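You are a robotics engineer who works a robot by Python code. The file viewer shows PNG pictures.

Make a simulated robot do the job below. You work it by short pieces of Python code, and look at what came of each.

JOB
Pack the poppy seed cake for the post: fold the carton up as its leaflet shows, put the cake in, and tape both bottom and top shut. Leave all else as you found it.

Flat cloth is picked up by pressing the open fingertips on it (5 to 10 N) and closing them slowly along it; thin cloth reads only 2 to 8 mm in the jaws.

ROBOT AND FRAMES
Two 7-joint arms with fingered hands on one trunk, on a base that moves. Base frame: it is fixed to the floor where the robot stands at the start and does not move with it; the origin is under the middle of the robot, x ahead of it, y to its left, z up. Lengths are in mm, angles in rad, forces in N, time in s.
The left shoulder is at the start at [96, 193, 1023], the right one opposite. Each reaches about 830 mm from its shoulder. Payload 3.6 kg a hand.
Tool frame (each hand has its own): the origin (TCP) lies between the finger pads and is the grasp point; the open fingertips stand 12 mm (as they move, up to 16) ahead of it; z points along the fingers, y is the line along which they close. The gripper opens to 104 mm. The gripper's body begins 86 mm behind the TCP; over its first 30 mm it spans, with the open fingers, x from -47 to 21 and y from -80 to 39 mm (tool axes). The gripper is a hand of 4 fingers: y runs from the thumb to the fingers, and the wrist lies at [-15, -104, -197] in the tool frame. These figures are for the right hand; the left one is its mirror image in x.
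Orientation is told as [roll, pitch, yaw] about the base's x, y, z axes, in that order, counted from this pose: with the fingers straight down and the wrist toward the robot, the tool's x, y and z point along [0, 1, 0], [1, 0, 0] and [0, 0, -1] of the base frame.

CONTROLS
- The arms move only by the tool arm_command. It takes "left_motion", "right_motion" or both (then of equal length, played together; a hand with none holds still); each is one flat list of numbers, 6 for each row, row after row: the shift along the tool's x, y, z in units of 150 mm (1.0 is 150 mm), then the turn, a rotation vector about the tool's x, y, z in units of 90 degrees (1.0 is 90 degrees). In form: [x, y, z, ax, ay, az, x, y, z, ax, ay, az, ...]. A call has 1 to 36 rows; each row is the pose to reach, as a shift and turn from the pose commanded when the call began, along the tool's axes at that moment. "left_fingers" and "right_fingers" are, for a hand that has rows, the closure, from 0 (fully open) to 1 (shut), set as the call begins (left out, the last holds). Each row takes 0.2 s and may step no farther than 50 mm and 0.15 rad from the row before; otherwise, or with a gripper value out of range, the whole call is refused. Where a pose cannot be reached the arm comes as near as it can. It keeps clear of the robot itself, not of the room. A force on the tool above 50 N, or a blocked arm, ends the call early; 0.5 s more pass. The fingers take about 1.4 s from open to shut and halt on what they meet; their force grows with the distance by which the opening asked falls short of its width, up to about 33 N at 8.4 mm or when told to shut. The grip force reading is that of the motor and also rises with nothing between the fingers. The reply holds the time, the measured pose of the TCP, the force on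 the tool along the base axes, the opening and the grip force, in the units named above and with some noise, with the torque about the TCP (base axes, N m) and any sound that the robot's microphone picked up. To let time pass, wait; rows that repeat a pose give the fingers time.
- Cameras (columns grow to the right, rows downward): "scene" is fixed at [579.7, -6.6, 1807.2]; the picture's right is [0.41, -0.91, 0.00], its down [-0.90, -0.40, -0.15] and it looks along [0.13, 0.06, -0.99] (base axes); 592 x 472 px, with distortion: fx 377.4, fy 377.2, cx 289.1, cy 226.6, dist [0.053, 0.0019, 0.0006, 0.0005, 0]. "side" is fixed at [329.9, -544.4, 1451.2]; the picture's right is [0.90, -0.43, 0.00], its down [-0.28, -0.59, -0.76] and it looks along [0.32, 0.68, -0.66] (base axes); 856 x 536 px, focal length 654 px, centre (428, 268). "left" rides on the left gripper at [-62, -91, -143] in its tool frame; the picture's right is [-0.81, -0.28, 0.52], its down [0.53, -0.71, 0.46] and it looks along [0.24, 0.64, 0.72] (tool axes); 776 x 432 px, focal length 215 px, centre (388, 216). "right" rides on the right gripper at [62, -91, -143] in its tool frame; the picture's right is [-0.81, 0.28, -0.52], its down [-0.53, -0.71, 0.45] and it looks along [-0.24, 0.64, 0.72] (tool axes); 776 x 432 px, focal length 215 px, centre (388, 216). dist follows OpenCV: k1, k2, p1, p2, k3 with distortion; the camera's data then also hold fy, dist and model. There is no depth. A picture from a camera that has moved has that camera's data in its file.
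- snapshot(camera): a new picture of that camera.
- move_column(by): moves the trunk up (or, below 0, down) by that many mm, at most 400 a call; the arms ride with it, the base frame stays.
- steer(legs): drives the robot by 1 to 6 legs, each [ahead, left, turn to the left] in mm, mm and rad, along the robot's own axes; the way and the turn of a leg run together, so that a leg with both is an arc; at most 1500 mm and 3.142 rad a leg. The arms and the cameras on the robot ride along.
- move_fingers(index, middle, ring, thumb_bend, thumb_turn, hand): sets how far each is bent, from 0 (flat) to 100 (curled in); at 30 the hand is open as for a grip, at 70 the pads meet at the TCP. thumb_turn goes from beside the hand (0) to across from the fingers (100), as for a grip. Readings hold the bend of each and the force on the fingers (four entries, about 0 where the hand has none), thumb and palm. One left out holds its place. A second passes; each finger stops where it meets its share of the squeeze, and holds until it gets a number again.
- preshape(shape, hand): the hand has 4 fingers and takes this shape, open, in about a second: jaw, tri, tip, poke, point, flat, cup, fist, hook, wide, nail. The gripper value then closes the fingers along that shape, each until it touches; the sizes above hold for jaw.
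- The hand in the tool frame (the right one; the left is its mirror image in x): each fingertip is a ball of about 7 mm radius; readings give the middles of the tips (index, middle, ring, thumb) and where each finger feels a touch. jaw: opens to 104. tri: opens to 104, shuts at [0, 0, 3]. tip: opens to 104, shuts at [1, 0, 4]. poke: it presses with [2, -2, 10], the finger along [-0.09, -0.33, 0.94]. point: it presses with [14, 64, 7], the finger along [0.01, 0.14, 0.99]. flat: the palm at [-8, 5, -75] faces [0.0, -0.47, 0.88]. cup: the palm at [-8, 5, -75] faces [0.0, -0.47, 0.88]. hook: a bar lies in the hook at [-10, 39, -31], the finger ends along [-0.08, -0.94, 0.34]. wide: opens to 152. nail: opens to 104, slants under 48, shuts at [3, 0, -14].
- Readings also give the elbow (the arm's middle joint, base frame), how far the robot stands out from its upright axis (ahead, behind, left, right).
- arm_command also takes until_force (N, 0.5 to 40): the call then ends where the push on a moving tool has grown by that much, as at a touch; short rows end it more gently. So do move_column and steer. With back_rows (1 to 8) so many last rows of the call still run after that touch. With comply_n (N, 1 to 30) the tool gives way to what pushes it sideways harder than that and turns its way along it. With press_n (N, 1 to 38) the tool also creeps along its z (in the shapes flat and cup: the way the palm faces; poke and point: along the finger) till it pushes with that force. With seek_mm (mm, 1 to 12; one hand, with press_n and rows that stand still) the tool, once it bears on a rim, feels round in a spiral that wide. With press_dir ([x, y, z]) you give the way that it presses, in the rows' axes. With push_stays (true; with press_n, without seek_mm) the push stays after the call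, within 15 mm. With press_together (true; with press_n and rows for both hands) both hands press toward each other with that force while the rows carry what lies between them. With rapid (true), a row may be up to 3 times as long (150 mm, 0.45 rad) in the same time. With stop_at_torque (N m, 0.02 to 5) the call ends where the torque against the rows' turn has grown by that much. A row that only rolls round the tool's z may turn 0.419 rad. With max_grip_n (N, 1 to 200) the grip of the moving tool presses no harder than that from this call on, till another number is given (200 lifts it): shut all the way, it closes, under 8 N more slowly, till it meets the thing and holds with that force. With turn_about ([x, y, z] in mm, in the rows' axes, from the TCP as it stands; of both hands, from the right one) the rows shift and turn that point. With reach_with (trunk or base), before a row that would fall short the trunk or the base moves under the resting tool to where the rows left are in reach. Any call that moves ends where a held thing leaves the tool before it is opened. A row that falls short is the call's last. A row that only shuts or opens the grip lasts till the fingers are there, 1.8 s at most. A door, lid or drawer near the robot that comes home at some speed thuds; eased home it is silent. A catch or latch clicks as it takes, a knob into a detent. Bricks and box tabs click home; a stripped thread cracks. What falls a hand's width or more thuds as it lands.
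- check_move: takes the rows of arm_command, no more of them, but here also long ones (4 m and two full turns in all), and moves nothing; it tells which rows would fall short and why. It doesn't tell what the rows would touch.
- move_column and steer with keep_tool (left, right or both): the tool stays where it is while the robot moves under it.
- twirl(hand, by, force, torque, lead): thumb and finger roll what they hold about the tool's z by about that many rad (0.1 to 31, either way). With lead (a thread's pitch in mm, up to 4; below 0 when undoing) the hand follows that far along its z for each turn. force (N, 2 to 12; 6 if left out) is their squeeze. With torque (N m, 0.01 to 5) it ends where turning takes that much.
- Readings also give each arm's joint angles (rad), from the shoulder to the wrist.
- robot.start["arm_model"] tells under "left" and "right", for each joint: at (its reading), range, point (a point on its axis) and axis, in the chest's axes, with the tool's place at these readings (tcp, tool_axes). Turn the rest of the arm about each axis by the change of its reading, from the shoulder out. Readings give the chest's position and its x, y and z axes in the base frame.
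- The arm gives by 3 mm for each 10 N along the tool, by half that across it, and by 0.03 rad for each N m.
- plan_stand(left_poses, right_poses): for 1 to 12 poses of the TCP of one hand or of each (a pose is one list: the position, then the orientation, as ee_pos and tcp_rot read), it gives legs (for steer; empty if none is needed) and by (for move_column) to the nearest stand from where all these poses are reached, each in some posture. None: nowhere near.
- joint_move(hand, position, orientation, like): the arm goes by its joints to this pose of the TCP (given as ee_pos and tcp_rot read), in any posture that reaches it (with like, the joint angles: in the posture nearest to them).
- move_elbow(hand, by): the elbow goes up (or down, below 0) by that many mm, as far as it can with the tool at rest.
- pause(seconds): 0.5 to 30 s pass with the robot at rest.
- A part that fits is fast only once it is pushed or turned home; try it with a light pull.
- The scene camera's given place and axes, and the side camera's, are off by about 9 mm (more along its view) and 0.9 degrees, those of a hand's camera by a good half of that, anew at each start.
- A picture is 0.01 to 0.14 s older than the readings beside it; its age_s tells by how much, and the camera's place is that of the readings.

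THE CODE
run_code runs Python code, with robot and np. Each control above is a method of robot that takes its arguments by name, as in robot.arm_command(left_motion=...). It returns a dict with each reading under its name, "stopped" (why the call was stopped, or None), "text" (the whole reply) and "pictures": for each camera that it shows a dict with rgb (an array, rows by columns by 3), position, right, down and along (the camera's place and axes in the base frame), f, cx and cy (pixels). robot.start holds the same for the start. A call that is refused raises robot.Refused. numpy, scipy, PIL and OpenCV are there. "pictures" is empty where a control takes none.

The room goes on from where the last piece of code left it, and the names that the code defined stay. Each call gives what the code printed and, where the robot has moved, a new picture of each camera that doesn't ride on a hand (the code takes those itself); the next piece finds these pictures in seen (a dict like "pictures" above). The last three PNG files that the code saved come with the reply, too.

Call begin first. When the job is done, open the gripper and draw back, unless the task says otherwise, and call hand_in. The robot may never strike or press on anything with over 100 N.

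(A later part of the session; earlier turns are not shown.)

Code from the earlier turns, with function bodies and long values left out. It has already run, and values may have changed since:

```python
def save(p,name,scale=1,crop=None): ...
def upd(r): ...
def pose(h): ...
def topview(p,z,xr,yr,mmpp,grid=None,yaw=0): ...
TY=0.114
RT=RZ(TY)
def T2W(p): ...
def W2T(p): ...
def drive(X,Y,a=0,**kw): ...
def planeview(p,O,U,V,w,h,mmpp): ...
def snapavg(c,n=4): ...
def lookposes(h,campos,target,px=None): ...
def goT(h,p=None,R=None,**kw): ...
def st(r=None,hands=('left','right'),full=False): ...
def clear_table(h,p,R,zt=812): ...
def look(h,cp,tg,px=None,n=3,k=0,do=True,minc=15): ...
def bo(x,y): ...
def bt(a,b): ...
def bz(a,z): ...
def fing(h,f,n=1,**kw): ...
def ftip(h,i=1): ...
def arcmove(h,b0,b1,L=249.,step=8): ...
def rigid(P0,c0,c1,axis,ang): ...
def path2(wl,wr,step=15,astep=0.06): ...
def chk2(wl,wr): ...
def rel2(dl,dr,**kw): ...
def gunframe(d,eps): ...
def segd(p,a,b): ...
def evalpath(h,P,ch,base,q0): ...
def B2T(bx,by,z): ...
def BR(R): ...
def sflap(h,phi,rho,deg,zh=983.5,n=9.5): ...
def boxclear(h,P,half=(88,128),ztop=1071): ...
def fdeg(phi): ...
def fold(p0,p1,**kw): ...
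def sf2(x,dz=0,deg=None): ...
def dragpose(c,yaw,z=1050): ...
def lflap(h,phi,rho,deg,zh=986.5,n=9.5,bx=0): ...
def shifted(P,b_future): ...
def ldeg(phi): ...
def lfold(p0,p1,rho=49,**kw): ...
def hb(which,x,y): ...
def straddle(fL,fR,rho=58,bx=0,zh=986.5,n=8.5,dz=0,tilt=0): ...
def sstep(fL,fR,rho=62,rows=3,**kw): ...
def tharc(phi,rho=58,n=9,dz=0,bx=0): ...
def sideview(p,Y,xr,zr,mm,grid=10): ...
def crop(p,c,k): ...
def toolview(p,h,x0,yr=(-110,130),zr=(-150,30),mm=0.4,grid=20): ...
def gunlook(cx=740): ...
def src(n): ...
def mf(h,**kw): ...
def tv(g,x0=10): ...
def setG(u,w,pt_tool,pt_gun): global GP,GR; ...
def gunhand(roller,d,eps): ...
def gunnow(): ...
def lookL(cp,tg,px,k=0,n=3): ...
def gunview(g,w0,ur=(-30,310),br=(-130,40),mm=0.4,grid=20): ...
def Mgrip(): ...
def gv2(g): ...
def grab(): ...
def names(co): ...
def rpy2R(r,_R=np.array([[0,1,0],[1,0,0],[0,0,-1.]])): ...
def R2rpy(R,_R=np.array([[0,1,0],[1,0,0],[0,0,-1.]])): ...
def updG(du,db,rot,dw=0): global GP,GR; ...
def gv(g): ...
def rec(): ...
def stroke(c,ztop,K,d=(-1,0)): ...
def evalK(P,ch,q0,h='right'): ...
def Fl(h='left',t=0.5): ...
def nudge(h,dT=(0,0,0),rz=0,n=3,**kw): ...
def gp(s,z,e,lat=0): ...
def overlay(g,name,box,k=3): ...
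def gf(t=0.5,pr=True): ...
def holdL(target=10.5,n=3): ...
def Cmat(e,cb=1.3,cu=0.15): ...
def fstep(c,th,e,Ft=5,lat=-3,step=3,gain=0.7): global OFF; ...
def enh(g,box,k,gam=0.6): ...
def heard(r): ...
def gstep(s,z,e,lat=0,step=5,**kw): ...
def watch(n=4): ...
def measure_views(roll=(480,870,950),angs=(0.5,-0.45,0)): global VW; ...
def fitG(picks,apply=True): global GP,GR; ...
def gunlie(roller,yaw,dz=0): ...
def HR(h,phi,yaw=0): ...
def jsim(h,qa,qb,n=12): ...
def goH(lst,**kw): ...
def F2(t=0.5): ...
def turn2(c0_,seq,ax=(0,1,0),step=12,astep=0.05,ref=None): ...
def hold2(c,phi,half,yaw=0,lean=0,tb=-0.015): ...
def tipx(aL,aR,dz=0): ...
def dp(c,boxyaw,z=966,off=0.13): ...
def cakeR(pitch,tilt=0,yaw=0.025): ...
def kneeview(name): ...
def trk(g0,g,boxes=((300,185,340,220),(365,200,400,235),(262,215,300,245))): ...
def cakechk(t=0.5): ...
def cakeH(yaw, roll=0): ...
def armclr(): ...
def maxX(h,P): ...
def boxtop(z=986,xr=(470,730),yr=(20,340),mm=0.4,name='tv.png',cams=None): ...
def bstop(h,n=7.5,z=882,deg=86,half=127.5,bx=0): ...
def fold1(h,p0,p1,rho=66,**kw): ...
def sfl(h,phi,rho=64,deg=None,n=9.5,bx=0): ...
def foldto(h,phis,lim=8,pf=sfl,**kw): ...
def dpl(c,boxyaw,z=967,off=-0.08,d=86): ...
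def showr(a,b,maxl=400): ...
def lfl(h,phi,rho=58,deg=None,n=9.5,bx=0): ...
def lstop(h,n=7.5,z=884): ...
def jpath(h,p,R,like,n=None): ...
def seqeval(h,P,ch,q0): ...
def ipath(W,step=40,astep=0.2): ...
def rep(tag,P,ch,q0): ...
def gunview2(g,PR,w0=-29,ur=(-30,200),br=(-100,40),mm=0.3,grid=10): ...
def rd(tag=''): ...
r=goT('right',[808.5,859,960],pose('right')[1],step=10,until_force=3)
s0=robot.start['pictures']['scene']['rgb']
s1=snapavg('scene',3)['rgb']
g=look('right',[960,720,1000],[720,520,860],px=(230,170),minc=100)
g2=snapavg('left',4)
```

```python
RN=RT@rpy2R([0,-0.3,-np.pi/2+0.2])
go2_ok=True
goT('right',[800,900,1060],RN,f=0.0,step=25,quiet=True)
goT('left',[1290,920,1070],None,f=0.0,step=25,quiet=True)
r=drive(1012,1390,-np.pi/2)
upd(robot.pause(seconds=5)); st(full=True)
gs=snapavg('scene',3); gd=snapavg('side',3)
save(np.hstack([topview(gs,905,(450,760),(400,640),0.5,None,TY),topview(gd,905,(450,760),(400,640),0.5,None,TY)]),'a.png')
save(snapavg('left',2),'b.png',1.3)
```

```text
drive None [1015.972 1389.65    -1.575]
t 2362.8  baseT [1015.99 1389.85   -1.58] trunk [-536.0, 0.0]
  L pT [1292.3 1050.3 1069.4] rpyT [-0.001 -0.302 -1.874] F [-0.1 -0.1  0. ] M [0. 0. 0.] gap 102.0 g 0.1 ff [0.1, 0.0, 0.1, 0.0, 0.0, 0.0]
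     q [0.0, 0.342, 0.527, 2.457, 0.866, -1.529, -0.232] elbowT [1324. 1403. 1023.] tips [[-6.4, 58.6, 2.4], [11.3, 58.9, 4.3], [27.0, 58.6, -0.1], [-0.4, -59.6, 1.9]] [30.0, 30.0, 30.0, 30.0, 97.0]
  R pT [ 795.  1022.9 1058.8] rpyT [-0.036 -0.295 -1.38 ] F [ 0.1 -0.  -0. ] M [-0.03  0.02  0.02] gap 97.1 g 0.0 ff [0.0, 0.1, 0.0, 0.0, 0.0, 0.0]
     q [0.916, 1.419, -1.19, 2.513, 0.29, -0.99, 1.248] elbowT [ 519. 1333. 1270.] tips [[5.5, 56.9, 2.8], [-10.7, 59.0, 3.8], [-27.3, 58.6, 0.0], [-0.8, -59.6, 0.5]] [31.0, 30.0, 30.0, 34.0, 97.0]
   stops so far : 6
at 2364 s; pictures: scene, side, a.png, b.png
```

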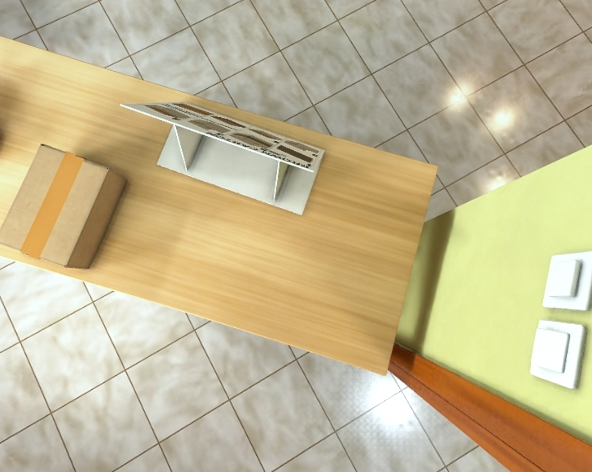

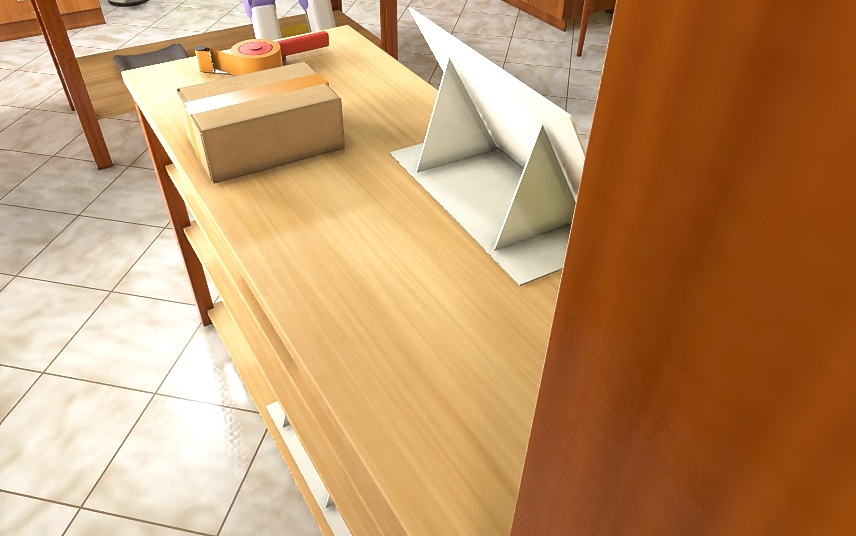

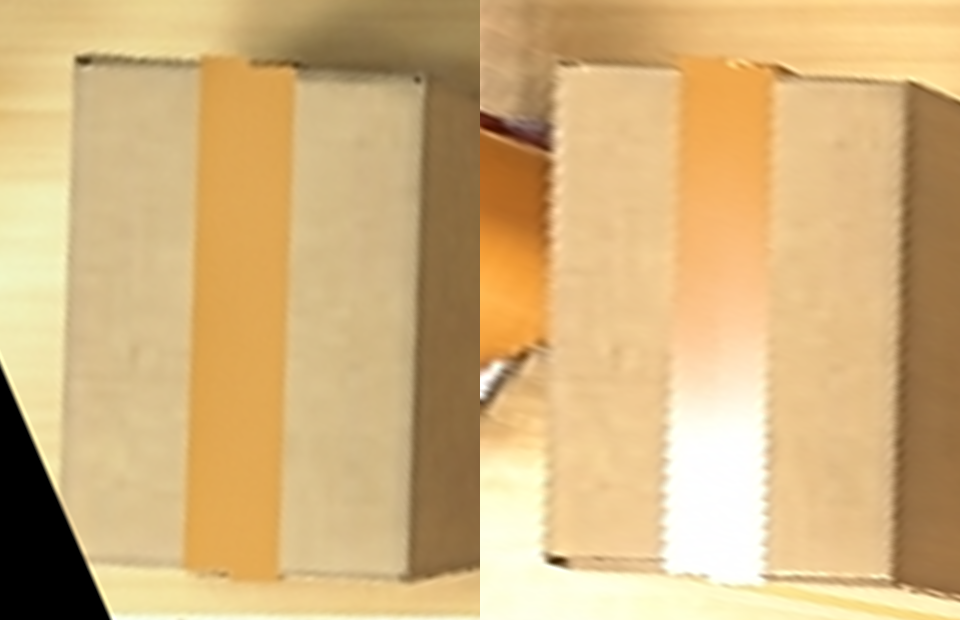

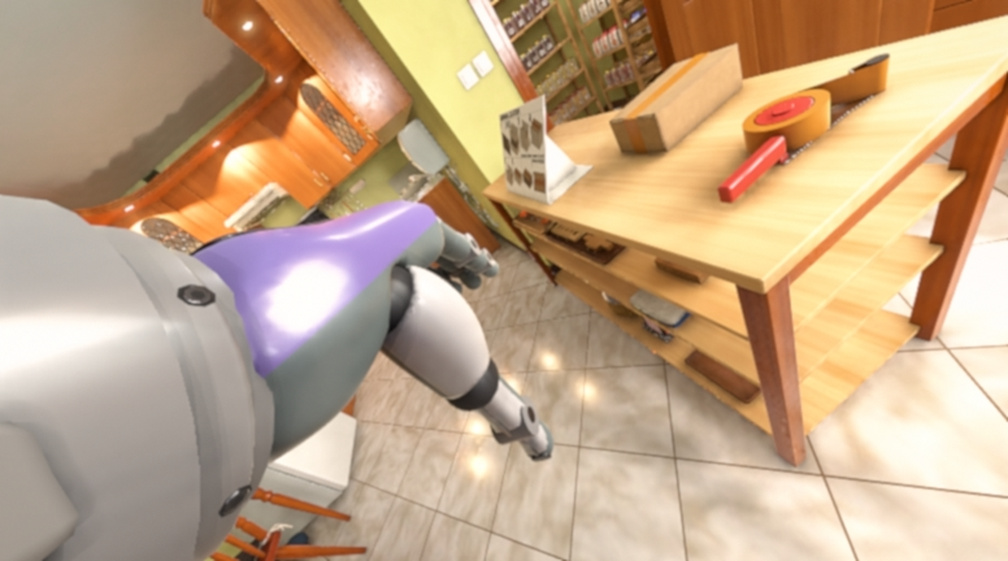

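Request:
hand_in()

```text
Handed in.
```

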